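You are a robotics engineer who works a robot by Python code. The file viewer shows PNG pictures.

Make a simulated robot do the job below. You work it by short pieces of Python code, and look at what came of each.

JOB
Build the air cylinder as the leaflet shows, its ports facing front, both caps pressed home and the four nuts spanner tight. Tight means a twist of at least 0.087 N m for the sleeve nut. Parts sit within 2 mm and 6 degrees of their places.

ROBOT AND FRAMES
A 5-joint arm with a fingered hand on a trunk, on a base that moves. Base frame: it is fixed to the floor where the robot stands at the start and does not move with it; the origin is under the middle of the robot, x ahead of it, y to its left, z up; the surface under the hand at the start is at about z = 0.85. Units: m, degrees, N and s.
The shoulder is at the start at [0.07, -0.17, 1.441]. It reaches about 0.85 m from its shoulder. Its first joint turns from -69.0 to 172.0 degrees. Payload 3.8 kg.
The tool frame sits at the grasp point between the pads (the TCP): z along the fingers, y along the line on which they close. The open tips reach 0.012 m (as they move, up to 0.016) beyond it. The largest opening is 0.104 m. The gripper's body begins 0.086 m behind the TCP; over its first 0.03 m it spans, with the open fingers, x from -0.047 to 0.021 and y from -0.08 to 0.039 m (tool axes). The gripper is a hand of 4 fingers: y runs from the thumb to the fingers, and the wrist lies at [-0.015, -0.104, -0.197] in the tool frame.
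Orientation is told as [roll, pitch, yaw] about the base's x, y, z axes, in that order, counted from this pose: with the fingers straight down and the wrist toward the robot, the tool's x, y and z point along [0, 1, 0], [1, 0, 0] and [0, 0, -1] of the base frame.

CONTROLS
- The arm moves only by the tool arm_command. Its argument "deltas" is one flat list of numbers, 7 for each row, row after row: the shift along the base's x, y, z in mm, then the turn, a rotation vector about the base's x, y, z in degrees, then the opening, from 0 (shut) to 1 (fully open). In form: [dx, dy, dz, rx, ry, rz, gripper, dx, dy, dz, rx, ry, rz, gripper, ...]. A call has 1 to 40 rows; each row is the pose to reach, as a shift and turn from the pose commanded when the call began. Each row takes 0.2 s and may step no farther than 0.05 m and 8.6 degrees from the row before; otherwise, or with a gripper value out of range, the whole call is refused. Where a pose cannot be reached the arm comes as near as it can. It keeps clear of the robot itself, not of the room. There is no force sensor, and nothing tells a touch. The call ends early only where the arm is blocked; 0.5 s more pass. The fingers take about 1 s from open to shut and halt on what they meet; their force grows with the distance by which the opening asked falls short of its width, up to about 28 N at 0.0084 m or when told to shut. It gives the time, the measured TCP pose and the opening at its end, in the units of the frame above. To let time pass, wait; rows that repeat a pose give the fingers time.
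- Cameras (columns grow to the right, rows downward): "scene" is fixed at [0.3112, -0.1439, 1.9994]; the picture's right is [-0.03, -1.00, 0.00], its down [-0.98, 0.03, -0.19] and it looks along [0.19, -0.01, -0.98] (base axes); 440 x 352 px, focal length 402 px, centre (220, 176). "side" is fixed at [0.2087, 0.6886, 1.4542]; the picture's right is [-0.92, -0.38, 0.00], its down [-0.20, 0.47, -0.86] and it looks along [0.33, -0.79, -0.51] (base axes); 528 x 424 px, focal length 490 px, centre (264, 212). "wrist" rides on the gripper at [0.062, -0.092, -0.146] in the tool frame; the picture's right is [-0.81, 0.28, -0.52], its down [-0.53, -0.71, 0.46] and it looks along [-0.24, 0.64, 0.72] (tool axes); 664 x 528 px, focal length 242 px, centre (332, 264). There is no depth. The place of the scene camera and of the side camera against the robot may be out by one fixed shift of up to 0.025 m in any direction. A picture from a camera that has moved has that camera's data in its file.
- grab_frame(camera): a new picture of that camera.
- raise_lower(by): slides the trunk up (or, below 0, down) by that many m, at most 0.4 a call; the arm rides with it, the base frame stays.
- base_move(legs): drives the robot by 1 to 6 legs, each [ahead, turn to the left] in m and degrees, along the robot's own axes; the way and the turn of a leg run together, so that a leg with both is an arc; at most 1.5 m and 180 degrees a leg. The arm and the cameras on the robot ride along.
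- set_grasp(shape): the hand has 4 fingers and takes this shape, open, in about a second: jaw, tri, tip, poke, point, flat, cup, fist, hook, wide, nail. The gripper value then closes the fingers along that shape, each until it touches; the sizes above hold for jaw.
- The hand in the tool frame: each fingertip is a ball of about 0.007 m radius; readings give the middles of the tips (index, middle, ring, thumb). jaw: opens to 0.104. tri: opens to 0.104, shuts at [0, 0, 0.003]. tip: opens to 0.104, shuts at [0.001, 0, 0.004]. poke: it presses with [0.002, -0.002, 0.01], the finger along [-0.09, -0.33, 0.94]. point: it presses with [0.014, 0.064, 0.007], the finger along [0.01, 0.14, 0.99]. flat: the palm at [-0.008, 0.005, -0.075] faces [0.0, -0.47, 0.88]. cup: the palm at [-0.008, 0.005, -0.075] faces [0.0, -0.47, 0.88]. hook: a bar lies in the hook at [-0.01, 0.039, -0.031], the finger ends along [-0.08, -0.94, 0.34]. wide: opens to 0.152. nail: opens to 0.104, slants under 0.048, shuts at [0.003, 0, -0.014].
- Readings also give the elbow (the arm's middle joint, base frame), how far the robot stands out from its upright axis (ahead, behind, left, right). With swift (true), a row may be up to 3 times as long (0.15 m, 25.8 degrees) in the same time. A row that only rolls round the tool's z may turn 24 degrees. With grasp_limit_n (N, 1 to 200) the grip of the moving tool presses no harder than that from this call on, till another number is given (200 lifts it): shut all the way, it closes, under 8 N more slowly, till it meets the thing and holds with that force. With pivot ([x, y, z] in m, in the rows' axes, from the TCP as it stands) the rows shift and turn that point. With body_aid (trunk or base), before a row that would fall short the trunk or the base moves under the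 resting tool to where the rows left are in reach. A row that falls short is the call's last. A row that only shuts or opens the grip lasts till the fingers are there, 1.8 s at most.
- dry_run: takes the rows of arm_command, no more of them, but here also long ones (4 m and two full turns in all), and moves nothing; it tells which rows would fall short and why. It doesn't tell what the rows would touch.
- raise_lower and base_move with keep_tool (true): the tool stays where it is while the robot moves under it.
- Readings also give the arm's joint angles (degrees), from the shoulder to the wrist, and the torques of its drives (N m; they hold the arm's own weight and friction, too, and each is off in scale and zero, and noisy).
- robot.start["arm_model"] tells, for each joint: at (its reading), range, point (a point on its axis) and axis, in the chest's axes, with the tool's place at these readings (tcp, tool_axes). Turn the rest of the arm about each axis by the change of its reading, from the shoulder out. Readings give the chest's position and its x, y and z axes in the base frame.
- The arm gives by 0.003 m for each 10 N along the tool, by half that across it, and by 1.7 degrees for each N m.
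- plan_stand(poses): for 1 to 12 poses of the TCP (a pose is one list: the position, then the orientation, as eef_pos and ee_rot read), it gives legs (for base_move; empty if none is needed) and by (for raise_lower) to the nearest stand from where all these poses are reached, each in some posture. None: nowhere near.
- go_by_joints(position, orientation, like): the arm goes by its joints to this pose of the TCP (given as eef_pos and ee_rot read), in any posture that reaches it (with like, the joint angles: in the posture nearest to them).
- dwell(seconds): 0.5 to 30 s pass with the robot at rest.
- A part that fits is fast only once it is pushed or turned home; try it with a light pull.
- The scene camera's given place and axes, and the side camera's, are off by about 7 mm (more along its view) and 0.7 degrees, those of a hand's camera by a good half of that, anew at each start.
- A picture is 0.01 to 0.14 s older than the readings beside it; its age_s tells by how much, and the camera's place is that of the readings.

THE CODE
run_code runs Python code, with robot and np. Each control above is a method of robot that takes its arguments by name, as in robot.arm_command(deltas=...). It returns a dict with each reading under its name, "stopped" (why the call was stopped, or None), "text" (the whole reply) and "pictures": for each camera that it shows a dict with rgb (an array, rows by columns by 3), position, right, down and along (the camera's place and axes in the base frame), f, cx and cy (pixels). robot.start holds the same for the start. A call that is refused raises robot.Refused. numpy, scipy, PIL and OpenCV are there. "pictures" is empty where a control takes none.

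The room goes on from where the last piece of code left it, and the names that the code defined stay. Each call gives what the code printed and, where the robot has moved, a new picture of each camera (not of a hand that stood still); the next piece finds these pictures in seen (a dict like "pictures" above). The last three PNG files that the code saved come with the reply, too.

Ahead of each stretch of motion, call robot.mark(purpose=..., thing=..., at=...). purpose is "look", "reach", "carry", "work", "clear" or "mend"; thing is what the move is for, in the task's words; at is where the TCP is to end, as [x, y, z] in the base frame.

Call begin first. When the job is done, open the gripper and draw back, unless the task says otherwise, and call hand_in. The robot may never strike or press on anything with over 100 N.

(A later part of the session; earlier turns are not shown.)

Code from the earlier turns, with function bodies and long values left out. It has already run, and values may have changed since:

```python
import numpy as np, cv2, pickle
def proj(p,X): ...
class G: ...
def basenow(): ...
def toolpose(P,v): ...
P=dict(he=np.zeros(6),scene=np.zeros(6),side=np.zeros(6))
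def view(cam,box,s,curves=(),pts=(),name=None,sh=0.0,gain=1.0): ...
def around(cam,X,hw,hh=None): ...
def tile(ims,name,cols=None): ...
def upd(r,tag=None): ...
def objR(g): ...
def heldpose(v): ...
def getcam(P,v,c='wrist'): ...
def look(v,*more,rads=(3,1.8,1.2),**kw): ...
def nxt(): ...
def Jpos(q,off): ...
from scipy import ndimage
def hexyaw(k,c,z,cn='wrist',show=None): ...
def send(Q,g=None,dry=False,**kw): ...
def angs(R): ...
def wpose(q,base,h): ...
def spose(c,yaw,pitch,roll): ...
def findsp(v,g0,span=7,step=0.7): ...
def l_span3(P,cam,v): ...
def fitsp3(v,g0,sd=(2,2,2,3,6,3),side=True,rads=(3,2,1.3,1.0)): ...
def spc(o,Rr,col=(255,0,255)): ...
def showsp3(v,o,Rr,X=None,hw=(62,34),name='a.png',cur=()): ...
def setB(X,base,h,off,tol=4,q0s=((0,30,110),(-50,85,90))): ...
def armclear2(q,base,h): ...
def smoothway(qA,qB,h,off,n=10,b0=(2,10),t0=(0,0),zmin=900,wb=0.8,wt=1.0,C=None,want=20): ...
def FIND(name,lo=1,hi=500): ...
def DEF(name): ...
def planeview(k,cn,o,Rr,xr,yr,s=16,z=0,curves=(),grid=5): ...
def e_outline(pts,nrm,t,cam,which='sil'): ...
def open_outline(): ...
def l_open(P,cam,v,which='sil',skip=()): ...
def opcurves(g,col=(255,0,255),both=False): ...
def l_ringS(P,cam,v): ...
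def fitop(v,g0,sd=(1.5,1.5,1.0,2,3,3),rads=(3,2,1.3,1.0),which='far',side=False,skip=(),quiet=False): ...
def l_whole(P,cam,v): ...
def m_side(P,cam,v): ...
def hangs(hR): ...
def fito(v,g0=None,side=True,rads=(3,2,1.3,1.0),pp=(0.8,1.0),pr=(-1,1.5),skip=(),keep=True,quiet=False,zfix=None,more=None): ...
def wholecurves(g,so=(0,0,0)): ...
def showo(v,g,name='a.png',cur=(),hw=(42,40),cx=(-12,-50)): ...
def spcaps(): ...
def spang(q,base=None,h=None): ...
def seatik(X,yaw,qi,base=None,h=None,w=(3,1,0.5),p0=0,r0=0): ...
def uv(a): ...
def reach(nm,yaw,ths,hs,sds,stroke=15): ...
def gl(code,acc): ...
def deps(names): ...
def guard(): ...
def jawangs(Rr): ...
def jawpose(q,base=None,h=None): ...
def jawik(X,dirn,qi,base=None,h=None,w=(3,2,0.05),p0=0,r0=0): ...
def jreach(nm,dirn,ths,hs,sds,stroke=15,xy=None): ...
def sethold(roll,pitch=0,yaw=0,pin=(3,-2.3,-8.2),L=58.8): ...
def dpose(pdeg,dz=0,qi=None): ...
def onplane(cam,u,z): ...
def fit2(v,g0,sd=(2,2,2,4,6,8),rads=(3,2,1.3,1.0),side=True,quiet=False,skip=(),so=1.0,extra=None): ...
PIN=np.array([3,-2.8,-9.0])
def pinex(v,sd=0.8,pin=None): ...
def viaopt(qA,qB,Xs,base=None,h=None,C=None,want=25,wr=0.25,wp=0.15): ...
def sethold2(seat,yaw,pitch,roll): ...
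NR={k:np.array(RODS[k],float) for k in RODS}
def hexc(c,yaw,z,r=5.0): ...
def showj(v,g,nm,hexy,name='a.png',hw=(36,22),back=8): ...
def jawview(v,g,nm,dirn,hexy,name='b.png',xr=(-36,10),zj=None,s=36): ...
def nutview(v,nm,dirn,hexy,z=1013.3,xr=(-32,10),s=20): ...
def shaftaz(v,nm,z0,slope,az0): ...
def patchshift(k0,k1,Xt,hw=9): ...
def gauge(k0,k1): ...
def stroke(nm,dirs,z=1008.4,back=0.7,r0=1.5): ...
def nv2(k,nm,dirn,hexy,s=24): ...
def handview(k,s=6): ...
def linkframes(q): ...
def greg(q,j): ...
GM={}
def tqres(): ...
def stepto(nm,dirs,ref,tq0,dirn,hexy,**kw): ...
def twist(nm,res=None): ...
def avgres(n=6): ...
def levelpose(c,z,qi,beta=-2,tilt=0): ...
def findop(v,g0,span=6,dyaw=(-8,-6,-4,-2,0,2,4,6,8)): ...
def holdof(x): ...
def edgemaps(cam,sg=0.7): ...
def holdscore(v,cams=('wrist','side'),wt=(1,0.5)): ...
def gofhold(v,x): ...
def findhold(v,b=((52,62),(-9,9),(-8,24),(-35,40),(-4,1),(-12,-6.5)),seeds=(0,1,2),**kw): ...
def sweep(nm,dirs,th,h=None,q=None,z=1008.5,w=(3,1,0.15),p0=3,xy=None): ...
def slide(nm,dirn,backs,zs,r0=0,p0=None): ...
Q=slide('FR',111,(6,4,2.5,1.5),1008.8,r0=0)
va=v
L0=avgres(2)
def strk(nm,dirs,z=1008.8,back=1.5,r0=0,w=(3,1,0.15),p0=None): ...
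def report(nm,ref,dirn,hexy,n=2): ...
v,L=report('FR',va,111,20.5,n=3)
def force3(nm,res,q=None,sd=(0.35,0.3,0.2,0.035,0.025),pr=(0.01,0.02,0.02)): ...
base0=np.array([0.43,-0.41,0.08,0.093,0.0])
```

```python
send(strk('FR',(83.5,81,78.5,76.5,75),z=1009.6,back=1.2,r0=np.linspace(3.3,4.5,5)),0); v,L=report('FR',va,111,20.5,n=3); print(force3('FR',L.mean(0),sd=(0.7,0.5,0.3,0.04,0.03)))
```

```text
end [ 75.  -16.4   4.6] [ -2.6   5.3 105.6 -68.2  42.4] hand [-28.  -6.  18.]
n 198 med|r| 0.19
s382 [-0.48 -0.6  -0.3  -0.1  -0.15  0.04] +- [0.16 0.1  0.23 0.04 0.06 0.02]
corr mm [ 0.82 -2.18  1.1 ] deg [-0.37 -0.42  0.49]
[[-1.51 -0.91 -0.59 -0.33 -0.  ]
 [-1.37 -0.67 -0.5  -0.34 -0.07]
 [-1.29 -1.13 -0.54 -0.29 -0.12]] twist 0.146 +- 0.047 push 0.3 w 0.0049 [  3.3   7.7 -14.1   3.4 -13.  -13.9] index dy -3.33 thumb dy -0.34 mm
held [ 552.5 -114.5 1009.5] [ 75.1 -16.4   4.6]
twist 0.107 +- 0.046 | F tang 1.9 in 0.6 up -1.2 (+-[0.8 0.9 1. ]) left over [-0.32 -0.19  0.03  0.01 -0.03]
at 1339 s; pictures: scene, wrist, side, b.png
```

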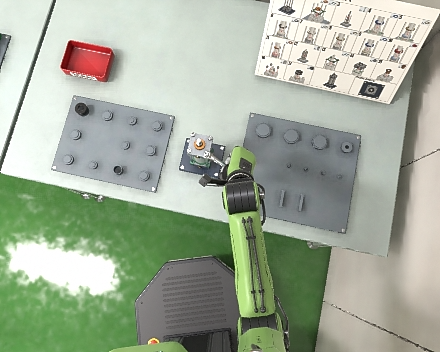

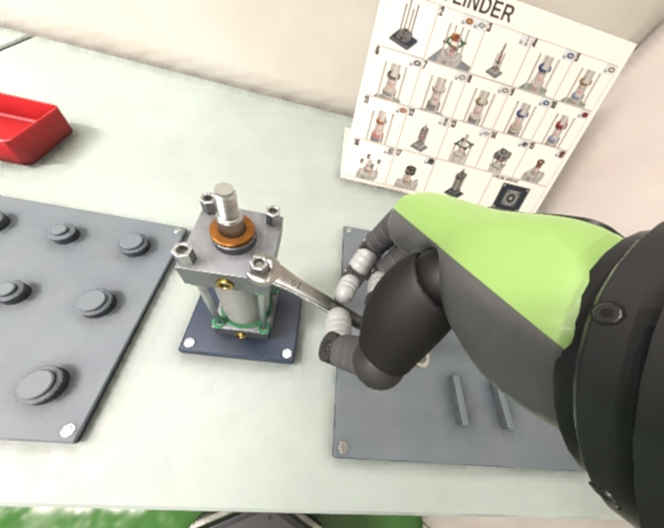

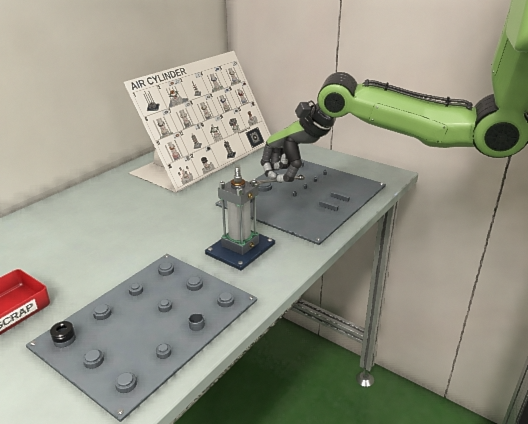

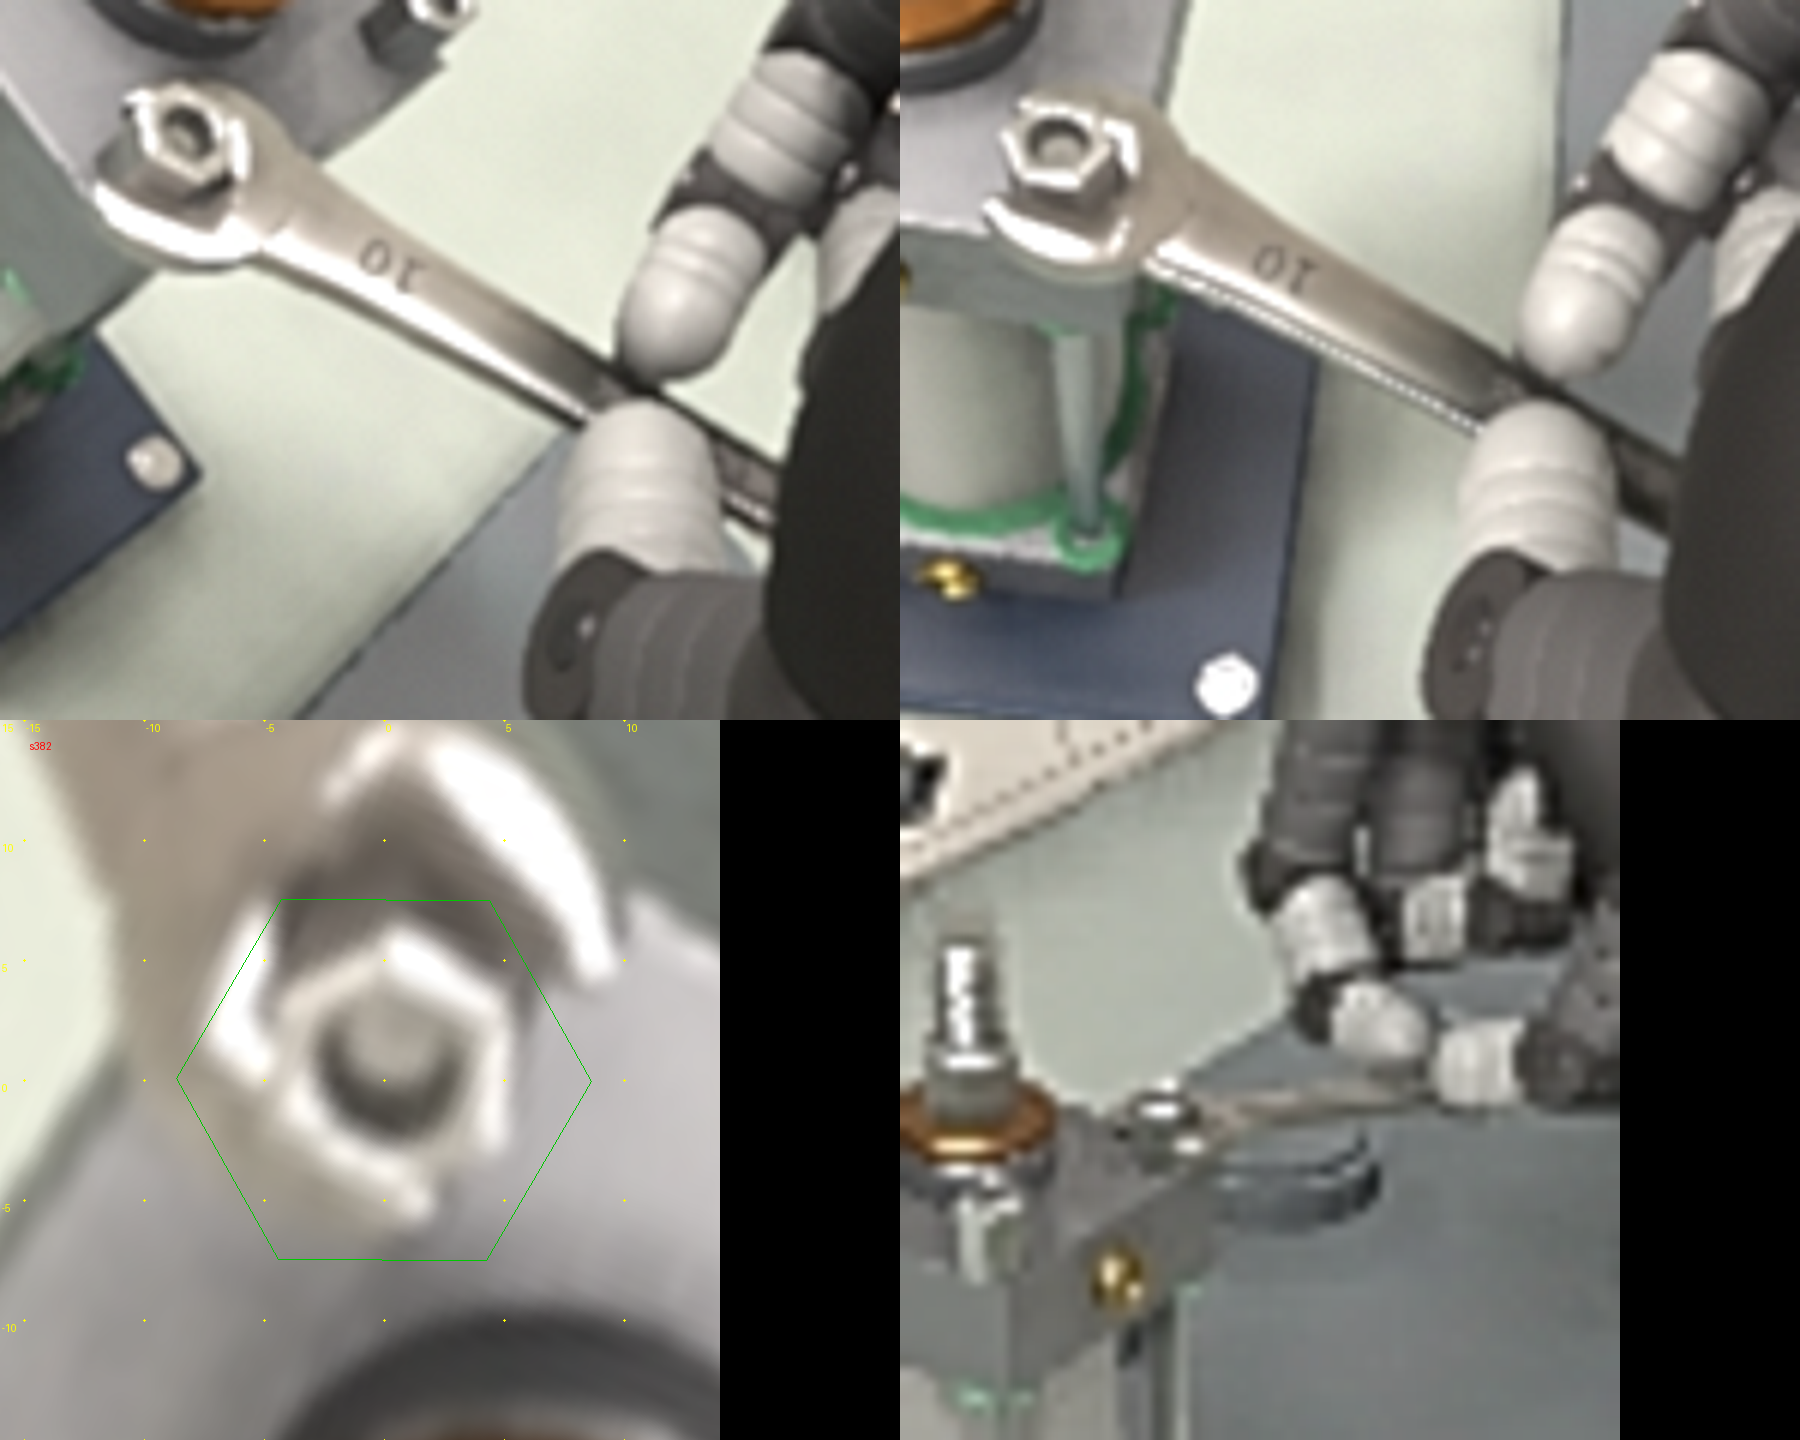

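```python
L1=np.r_[L[1:],avgres(6)]; q1=G.q.copy()
send(strk('FR',(77,79,80),z=1009.4,back=2.0,r0=3),0); upd(robot.dwell(seconds=1.0)); L0=avgres(8); v=look(nxt())
print(L1.mean(0).round(2),L1.std(0,ddof=1).round(2)); print(L0.mean(0).round(2),L0.std(0,ddof=1).round(2))
print(force3('FR',L1.mean(0)-L0.mean(0),q=q1,sd=(0.2,0.15,0.1,0.025,0.03)),G.w)
c=getcam(P,v,'side'); tile([handview(v),nv2(v,'FR',111,-9.5)],'b.png',cols=2)
```

```text
end [ 80.  -12.9   3. ] [ -1.8   5.4 105.3 -67.8  36. ] hand [-23.  -3.  15.]
n 196 med|r| 0.16
s383 [ 0.37  0.24 -0.86 -0.09 -0.13 -0.  ] +- [0.17 0.11 0.23 0.05 0.06 0.02]
corr mm [-0.42 -0.93  1.57] deg [-0.27 -0.42  0.35]
[-0.91 -0.83 -0.42 -0.23 -0.06] [0.31 0.22 0.22 0.06 0.05]
[0.5  0.03 0.25 0.07 0.04] [0.37 0.19 0.18 0.05 0.04]
twist 0.102 +- 0.017 | F tang 1.8 in 0.9 up -1.6 (+-[0.3 0.3 0.3]) left over [-0.3  -0.03  0.03  0.02 -0.07] 0.0054
at 1348 s; pictures: scene, wrist, side, b.png
```

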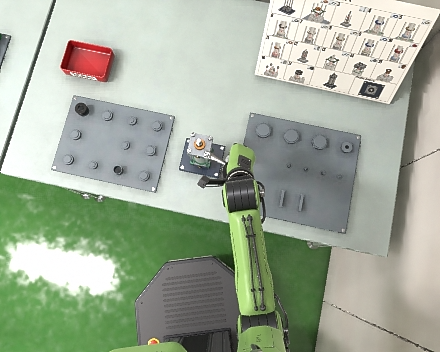

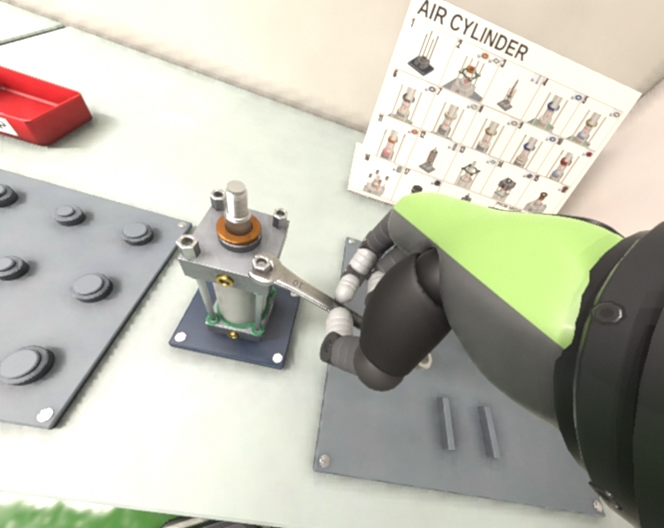

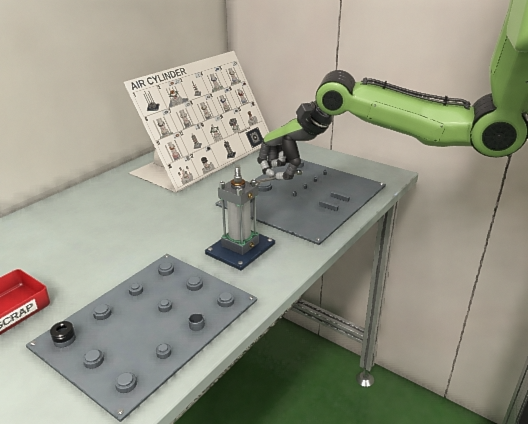

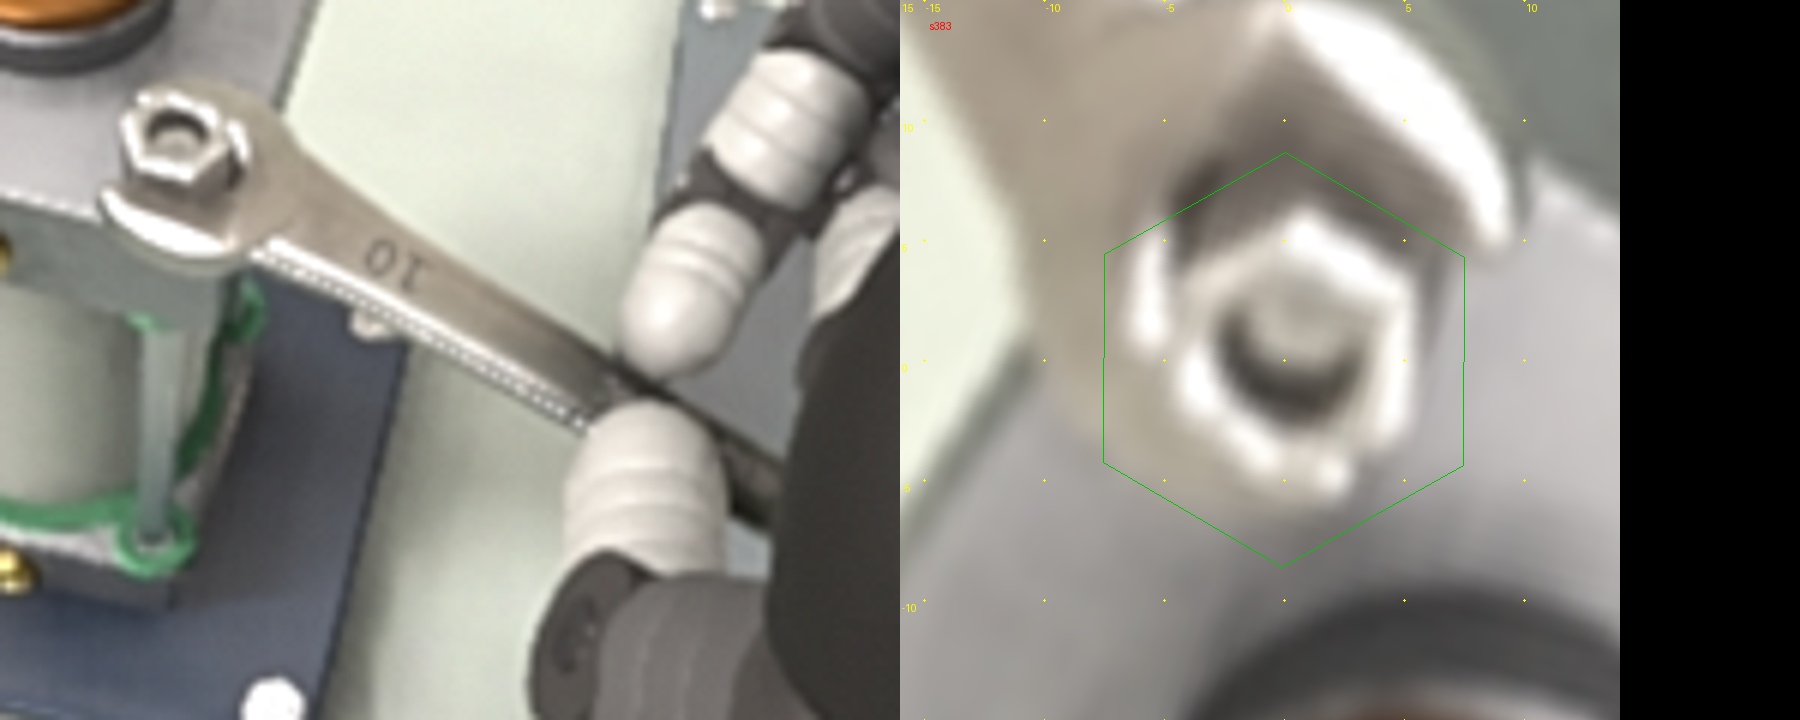

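```python
vb=v
send(strk('FR',(78,75,72,69,66.5,64.5,63.5),z=1009.0,back=1.4,r0=np.linspace(3,6,7)),0); r_end=tqres(); print(r_end.round(2)); v,L=report('FR',va,111,-9.5,n=3); print(force3('FR',L.mean(0),sd=(0.4,0.3,0.2,0.04,0.04)))
```

```text
end [ 63.5 -27.4   6.3] [ -6.5   4.3 105.3 -61.9  58.4] hand [-39. -10.  29.]
[-0.21 -0.48  0.15 -0.09  0.  ]
n 189 med|r| 0.18
s384 [-0.13 -0.16 -1.06 -0.11 -0.13 -0.04] +- [0.14 0.08 0.18 0.03 0.06 0.02]
corr mm [-0.55 -1.1   1.8 ] deg [-0.32 -0.28  0.35]
[[ 0.11  0.06 -0.51 -0.18 -0.09]
 [-0.21 -0.   -0.26 -0.12 -0.05]
 [-0.38 -0.24 -0.35 -0.12 -0.04]] twist 0.032 +- 0.054 push -0.5 w 0.0057 [  3.9   9.2 -14.2   2.9 -11.3 -16.3] index dy -2.35 thumb dy 1.31 mm
held [ 552.4 -113.5 1009.1] [ 63.5 -27.3   6.4]
twist 0.010 +- 0.034 | F tang 0.2 in -0.1 up -0.8 (+-[0.6 0.6 0.7]) left over [ 0.26 -0.02 -0.01 -0.   -0.04]
at 1352 s; pictures: scene, wrist, side, b.png
```

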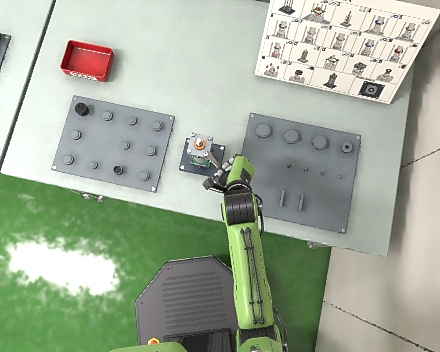

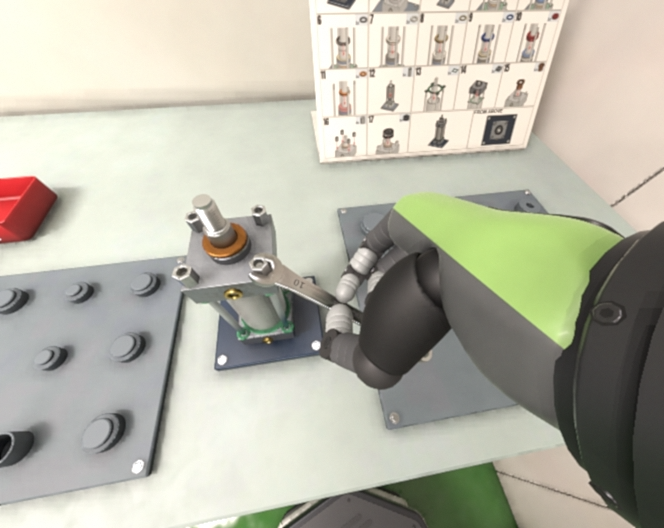

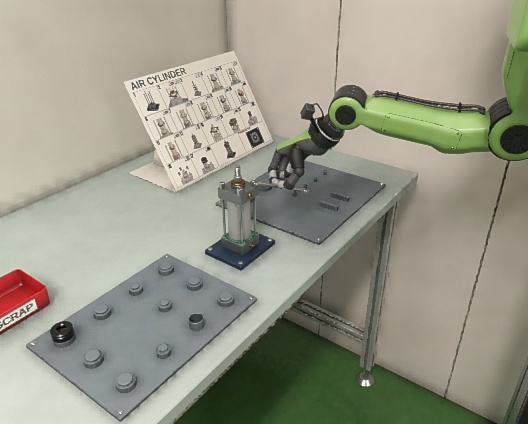

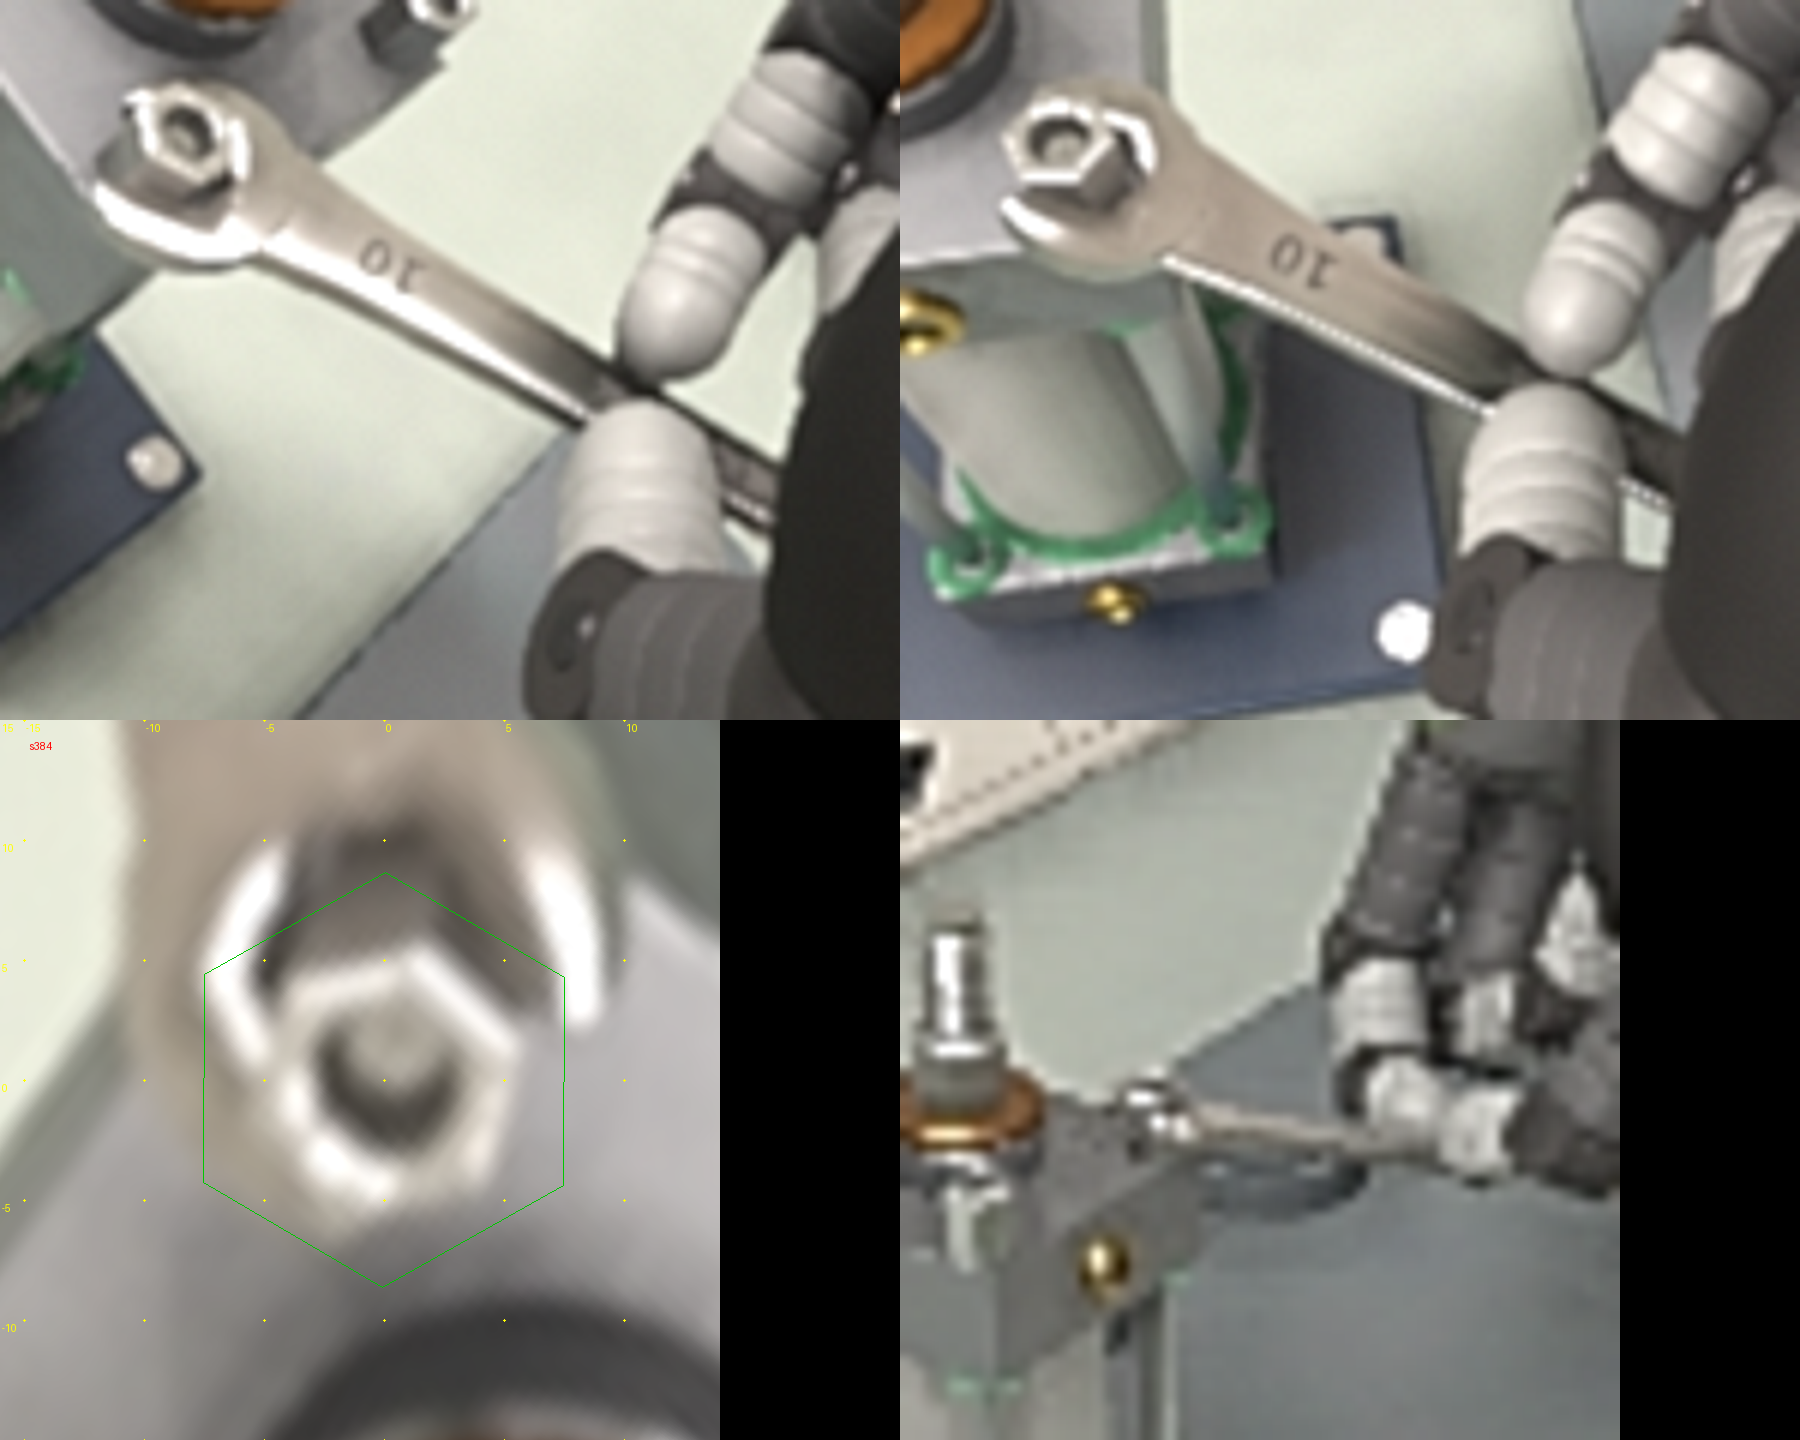

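```python
x=findhold(v,b=((50,60),(-6,9),(-4,20),(-10,38),(-4,2),(-12,-7.5)),seeds=(0,1)); g=gofhold(v,x); print(g[:3].round(1),jawangs(objR(g)).round(1)); print(hexyaw(v,NR['FR'],1013.3))
showj(v,g,'FR',-23,hw=(45,36))
```

```text
score 1.795 [ 56.2   2.1   8.3  23.8  -1.6 -10.1] seat [58.6 -0.8 -1.4]
score 1.796 [ 56.2   2.4   8.4  23.7  -1.9 -10.2] seat [58.6 -0.8 -1.5]
[ 552.7 -113.1 1006.1] [ 55.6 -16.2 -16.4]
(np.float64(-24.0), np.float64(-0.0), np.float64(0.3), 407)
at 1352 s; pictures: a.png
```

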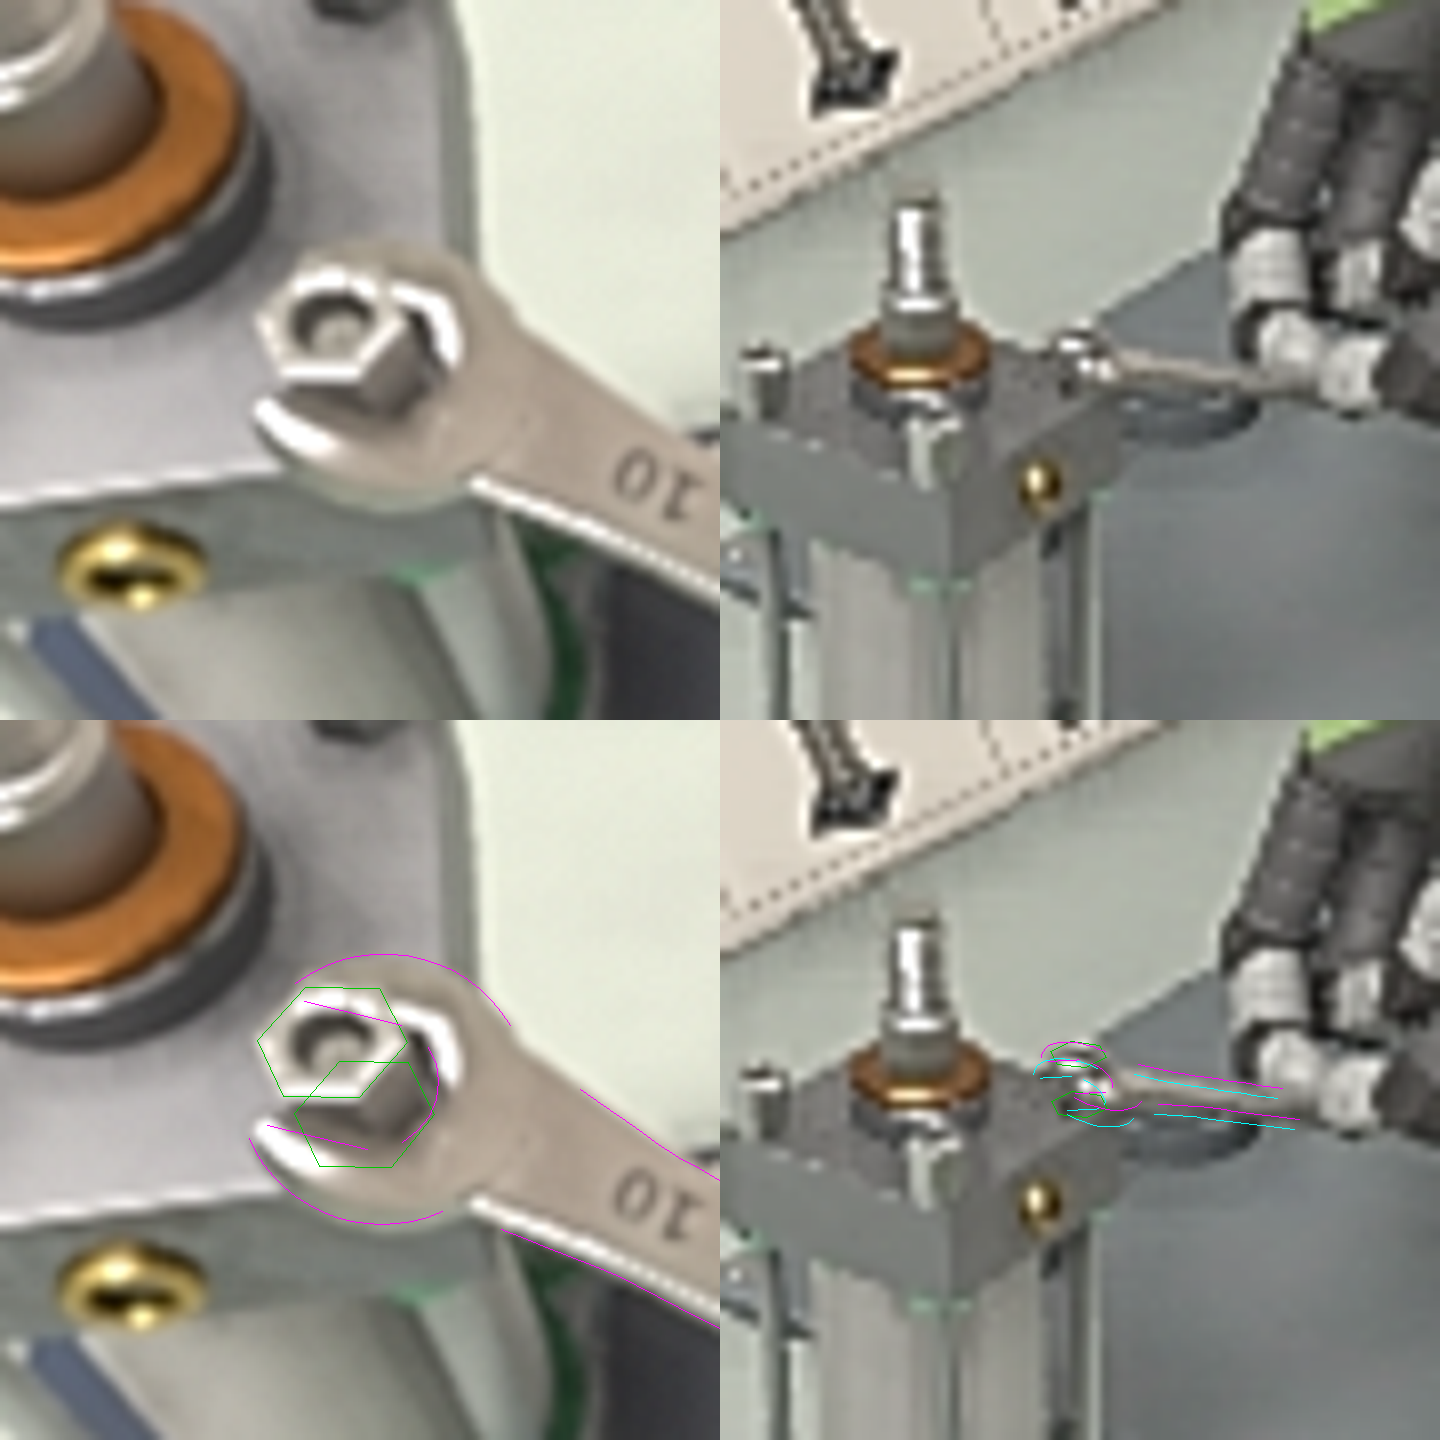

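```python
Q=[];q=G.q
for d,b_,z,ln in ((65.5,2.0,1009.6,5),(66.5,4.5,1010,5),(66.5,9,1010.3,5),(66.5,14,1010.8,5),(68,18.5,1011.5,5)):
    q,a,e=jawik(np.r_[NR['FR']-b_*uv(d),z],d,q,r0=ln,w=(3,1,0.15),p0=-25); Q.append(q)
H0=(G.ho.copy(),G.hR.copy()); ho,hR=holdof([56.3,2.5,7,10,-2,-9.5]); G.ho=ho*1e-3; G.hR=hR; print(jawpose(q))
for d in (72,77,82,87,92,97,102,107,112,117,121,124,126):
    q,a,e=jawik(np.r_[NR['FR']-np.interp(d,[68,80,126],[19,21,21])*uv(d),np.interp(d,[68,126],[1010.5,1011.5])],d,q,r0=0,w=(3,1,0.1),p0=5); Q.append(q)
print(a,q.round(),angs(wpose(q,basenow(),G.h)[1]).round(),np.abs(np.diff(Q,axis=0)).max())
robot.mark(purpose='work',thing='front right nut',at=list(wpose(q,basenow(),G.h)[0]*1e-3))
send(np.array(Q),0); v=look(nxt(),rads=(5,3,1.8,1.2)); print(np.array(G.r['fingertips'])[[0,3]]*1e3,G.w,tqres().round(2))
x=findhold(v,b=((52,60),(-6,9),(-4,22),(-20,38),(-4,2),(-11,-7.5)),seeds=(0,)); g=gofhold(v,x); print(g[:3].round(1),jawangs(objR(g)).round(1)); g=fit2(v,g,sd=(1,1,1,2,2,3),rads=(1.5,1.0),so=0.3,extra=pinex(v,1.0))
showj(v,g,'FR',-24)
```

```text
(array([ 546.3303, -129.255 , 1009.3874]), array([ 64.9457, -14.0302,  -5.6176]))
[125.9864  23.628    0.1063] [ 12.   4.  98. -74. -20.] [ 21.  -4. -16.] 13.629252708210515
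Traceback (most recent call last):
  File "code662", line 9, in <module>
    send(np.array(Q),0); v=look(nxt(),rads=(5,3,1.8,1.2)); print(np.array(G.r['fingertips'])[[0,3]]*1e3,G.w,tqres().round(2))
    ~~~~^^^^^^^^^^^^^^^
Refused: row 6 steps farther than a row can; nothing moved
at 1352 s; pictures: scene, wrist, side
```

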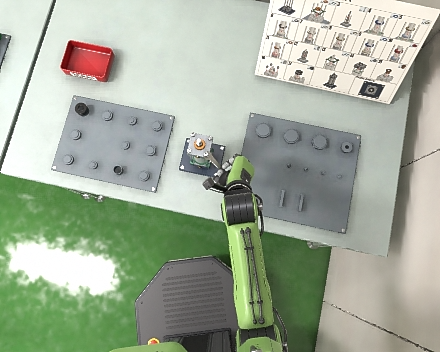

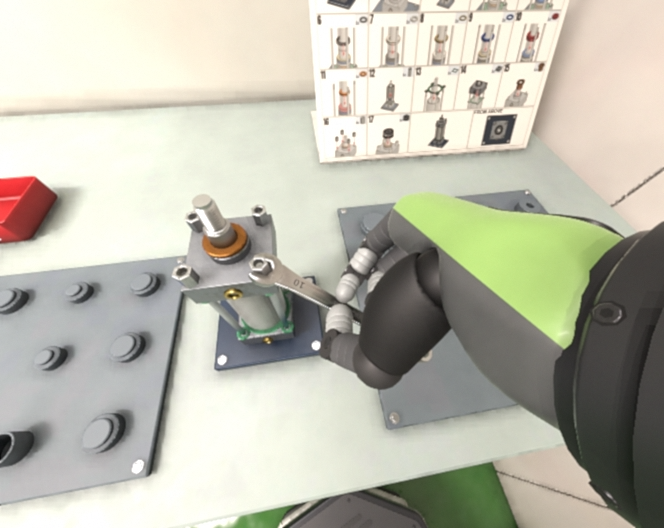

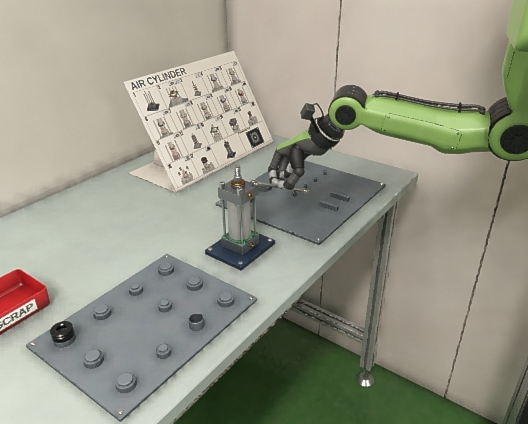

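```python
Q=Q[:5]; q=Q[-1]
for d in (68,72,76,80,84,88,92,96,100,104,108,112,116,120,123.5,125.5,126):
    q,a,e=jawik(np.r_[NR['FR']-np.interp(d,[65,80,126],[18.5,21,21])*uv(d),np.interp(d,[65,80,126],[1009.6,1011,1011.5])],d,q,r0=np.interp(d,[65,95],[-5.6,0]),w=(3,1,0.05),p0=5); Q.append(q)
print(a,q.round(),np.abs(np.diff(Q,axis=0)).max())
send(np.array(Q),0); v=look(nxt(),rads=(5,3,1.8,1.2)); print(np.array(G.r['fingertips'])[[0,3]]*1e3,G.w,tqres().round(2))
x=findhold(v,b=((52,60),(-6,9),(-4,22),(-20,38),(-4,2),(-11,-7.5)),seeds=(0,)); g=gofhold(v,x); print(g[:3].round(1),jawangs(objR(g)).round(1)); g=fit2(v,g,sd=(1,1,1,2,2,3),rads=(1.5,1.0),so=0.3,extra=pinex(v,1.0))
showj(v,g,'FR',-24)
```

```text
[125.9966  23.6802   0.0266] [ 12.   4.  98. -74. -20.] 5.042647034634534
n 193 med|r| 0.12
s385 [ 0.06 -0.01 -0.57  0.07  0.13 -0.29] +- [0.19 0.11 0.14 0.03 0.06 0.03]
corr mm [-0.63 -0.6   1.55] deg [-0.13 -0.19  0.14]
[[  3.7   8.  -13.1]
 [  2.9 -11.3 -16.3]] 0.0033 [ 0.39 -0.61  0.51  0.1  -0.03]
score 1.754 [53.5 -3.1  5.8 29.4 -1.2 -7.7] seat [56.  -5.2 -1.6]
[ 562.5 -132.8 1011.7] [138.9  27.7 -16.1]
n 152 med|r| 0.36
seat [ 562.3  -132.28 1011.52] ypr [115.3  20.4 -24.6] jaw [138.8  27.2 -16.6] +- [0.25 0.11 0.4  0.32 0.92 1.38] so [-0.1 -0.2  0.3]
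  in hand [56.56 -5.26 -1.51] ypr [-3.1  5.2 29.6] pinch [-0.5 -1.  -7.4]
at 1356 s; pictures: scene, wrist, side, a.png
```

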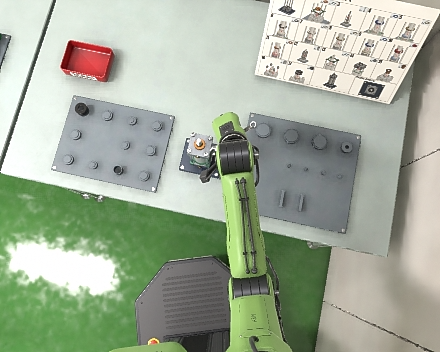

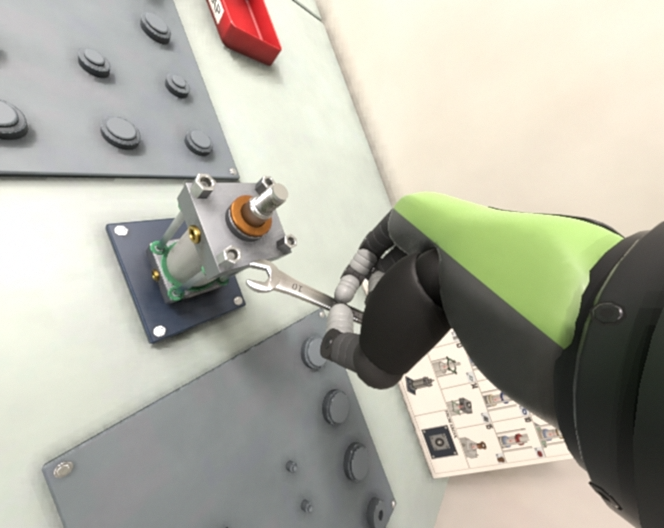

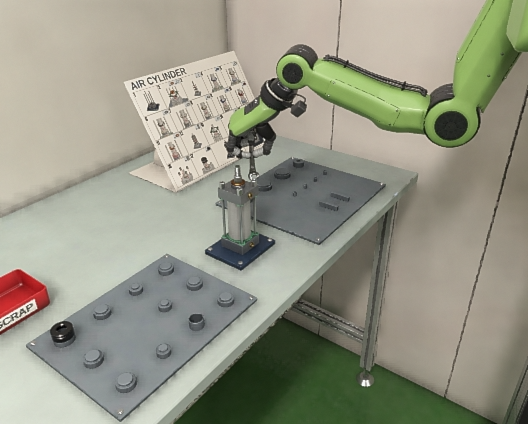

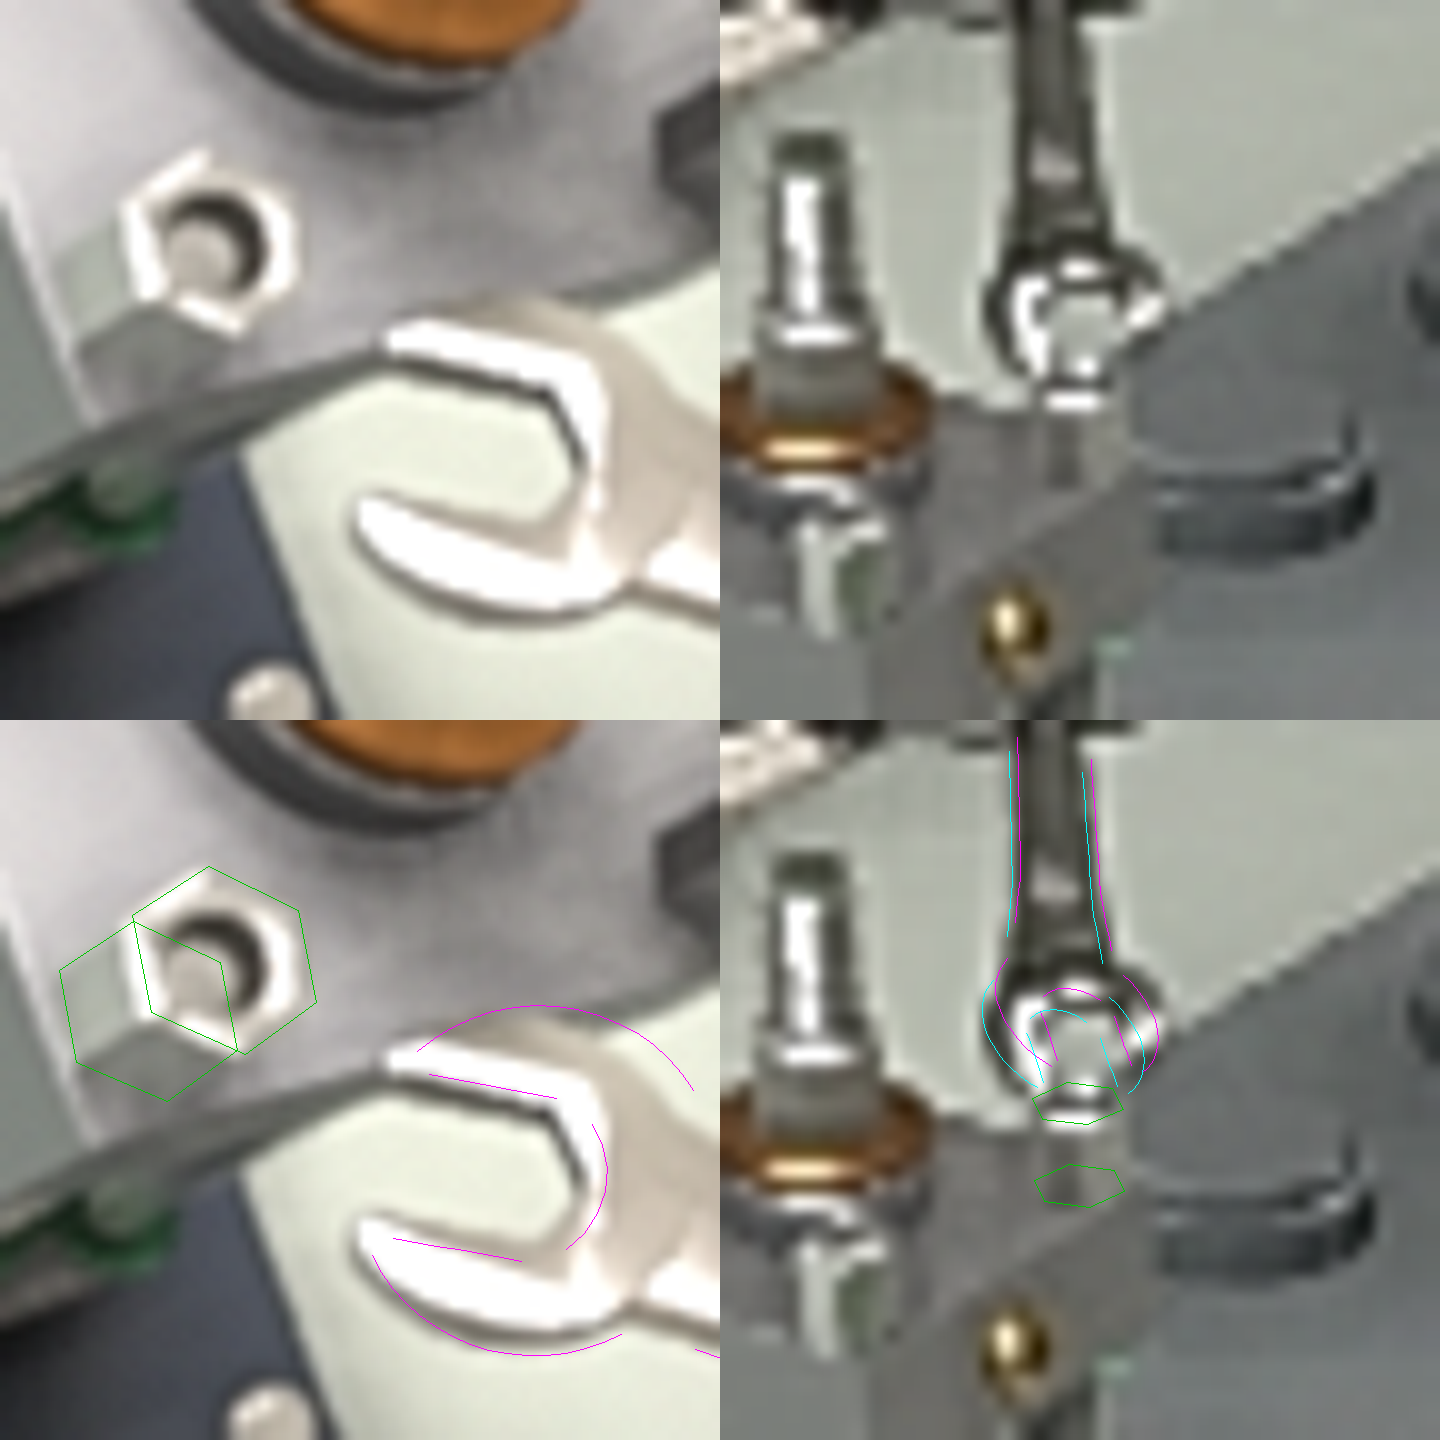

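```python
src='''
from scipy.optimize import minimize
def holdscore(v,cams=('wrist','side'),wt=(1,0.5),zf=(0.8,0.8),grow=0.0,sg=0.7,kL=0.10,kC=0.03):
    O=open_outline(); ks=list(O); Pp=np.concatenate([O[k][0] for k in ks]); Nn=np.concatenate([O[k][1] for k in ks]); Tt=np.concatenate([np.broadcast_to(O[k][2],len(O[k][0])) for k in ks]); Pp=Pp+grow*Nn
    Wt=np.concatenate([np.full(len(O[k][0]),1.0/len(O[k][0])) for k in ks]); Wt/=Wt.sum(); Tg=np.c_[-Nn[:,1],Nn[:,0]]
    p,R=toolpose(P,v); CM=[(getcam(P,v,c),w) for c,w in zip(cams,wt)]; EM=[edgemaps(c,sg) for c,w in CM]
    def sc(x):
        ho,hR=holdof(x); o=p*1e3+R@ho; Rr=R@hR; s=0
        for (c,w),(EL,EC) in zip(CM,EM):
            cl=Rr.T@(c['position']*1e3-o); fac=((cl[:2]-Pp)*Nn).sum(1)>0; z=np.where(fac,-Tt*zf[1],Tt*zf[0])
            X=o+np.c_[Pp,z]@Rr.T; u=proj(c,X*1e-3); t=proj(c,(X+np.c_[Tg,0*z]@Rr.T*0.3)*1e-3)-u; t/=np.linalg.norm(t,axis=1)[:,None]+1e-9; uu=(u-0.5)[:,::-1].T
            d=[ndimage.map_coordinates(E[0],uu,order=1,mode='nearest')*t[:,1]-ndimage.map_coordinates(E[1],uu,order=1,mode='nearest')*t[:,0] for E in (EL,EC)]
            s+=w*(Wt*(np.tanh(np.abs(d[0])/kL)+np.tanh(np.abs(d[1])/kC))).sum()
        return s
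    return sc
'''
open('lib74.py','a').write(src); exec(src)
print({k:np.round(np.mean(o[2]),2) for k,o in open_outline().items()})
def flatview(k,g,z=2.0,s=22):
    return planeview(k,'wrist',g[:3],objR(g),(-32,11),(-14,14),s=s,z=z,curves=[(np.c_[o[0],np.full(len(o[0]),z)],(255,0,255)) for o in open_outline().values()],grid=5)
gk=spose([539.63,-215.56,860.83],79.5,0.7,0)
ims=[flatview('s373',gk,s=15)]
for xx in ([56.3,-1,6,11,-2,-9],):
    ims.append(flatview(v,gofhold(v,xx),s=15))
ims.append(flatview('s377',gofhold('s377',[56.7,2.5,3.4,-2.3,-2.4,-7.6]),s=15)); ims.append(flatview('s376',gofhold('s376',[56.7,4.3,5.2,1,-3.0,-9.2]),s=15))
tile(ims,'a.png',cols=2)
```

```text
{('head', 1): np.float64(2.1), ('cheek', 1): np.float64(2.1), ('shaft', 1): np.float64(1.3), ('head', -1): np.float64(2.1), ('cheek', -1): np.float64(2.1), ('shaft', -1): np.float64(1.3), ('throat', 0): np.float64(2.1)}
at 1356 s; pictures: a.png
```

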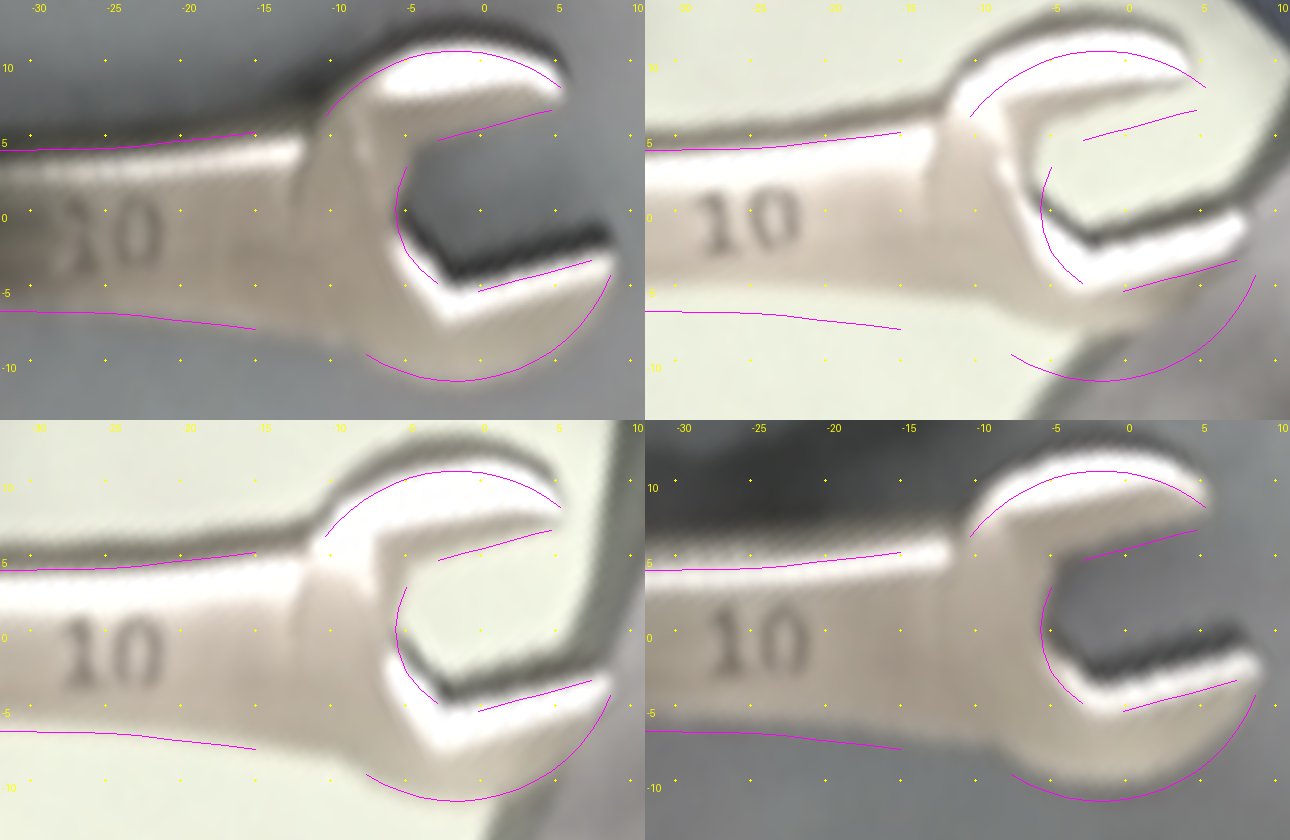

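```python
x=findhold(v,b=((54.5,57.5),(-7,3),(0,14),(6,12),(-3.5,-0.5),(-10.5,-8)),seeds=(0,1),zf=(0.9,0.5),wt=(1,0.8),grow=0.2); g=gofhold(v,x); print(g[:3].round(1),jawangs(objR(g)).round(1))
tile([flatview('s373',gk,s=15),flatview(v,g,s=15)],'b.png',cols=2); showj(v,g,'FR',-24)
```

```text
score 1.971 [54.5 -3.6  4.5  7.1 -1.4 -8. ] seat [57.1 -6.2 -3.6]
score 1.972 [55.3 -0.7  8.6  6.  -1.8 -8.4] seat [57.7 -3.9  0.1]
[ 563.2 -131.2 1009.6] [127.4  23.6   4.8]
at 1356 s; pictures: b.png, a.png
```

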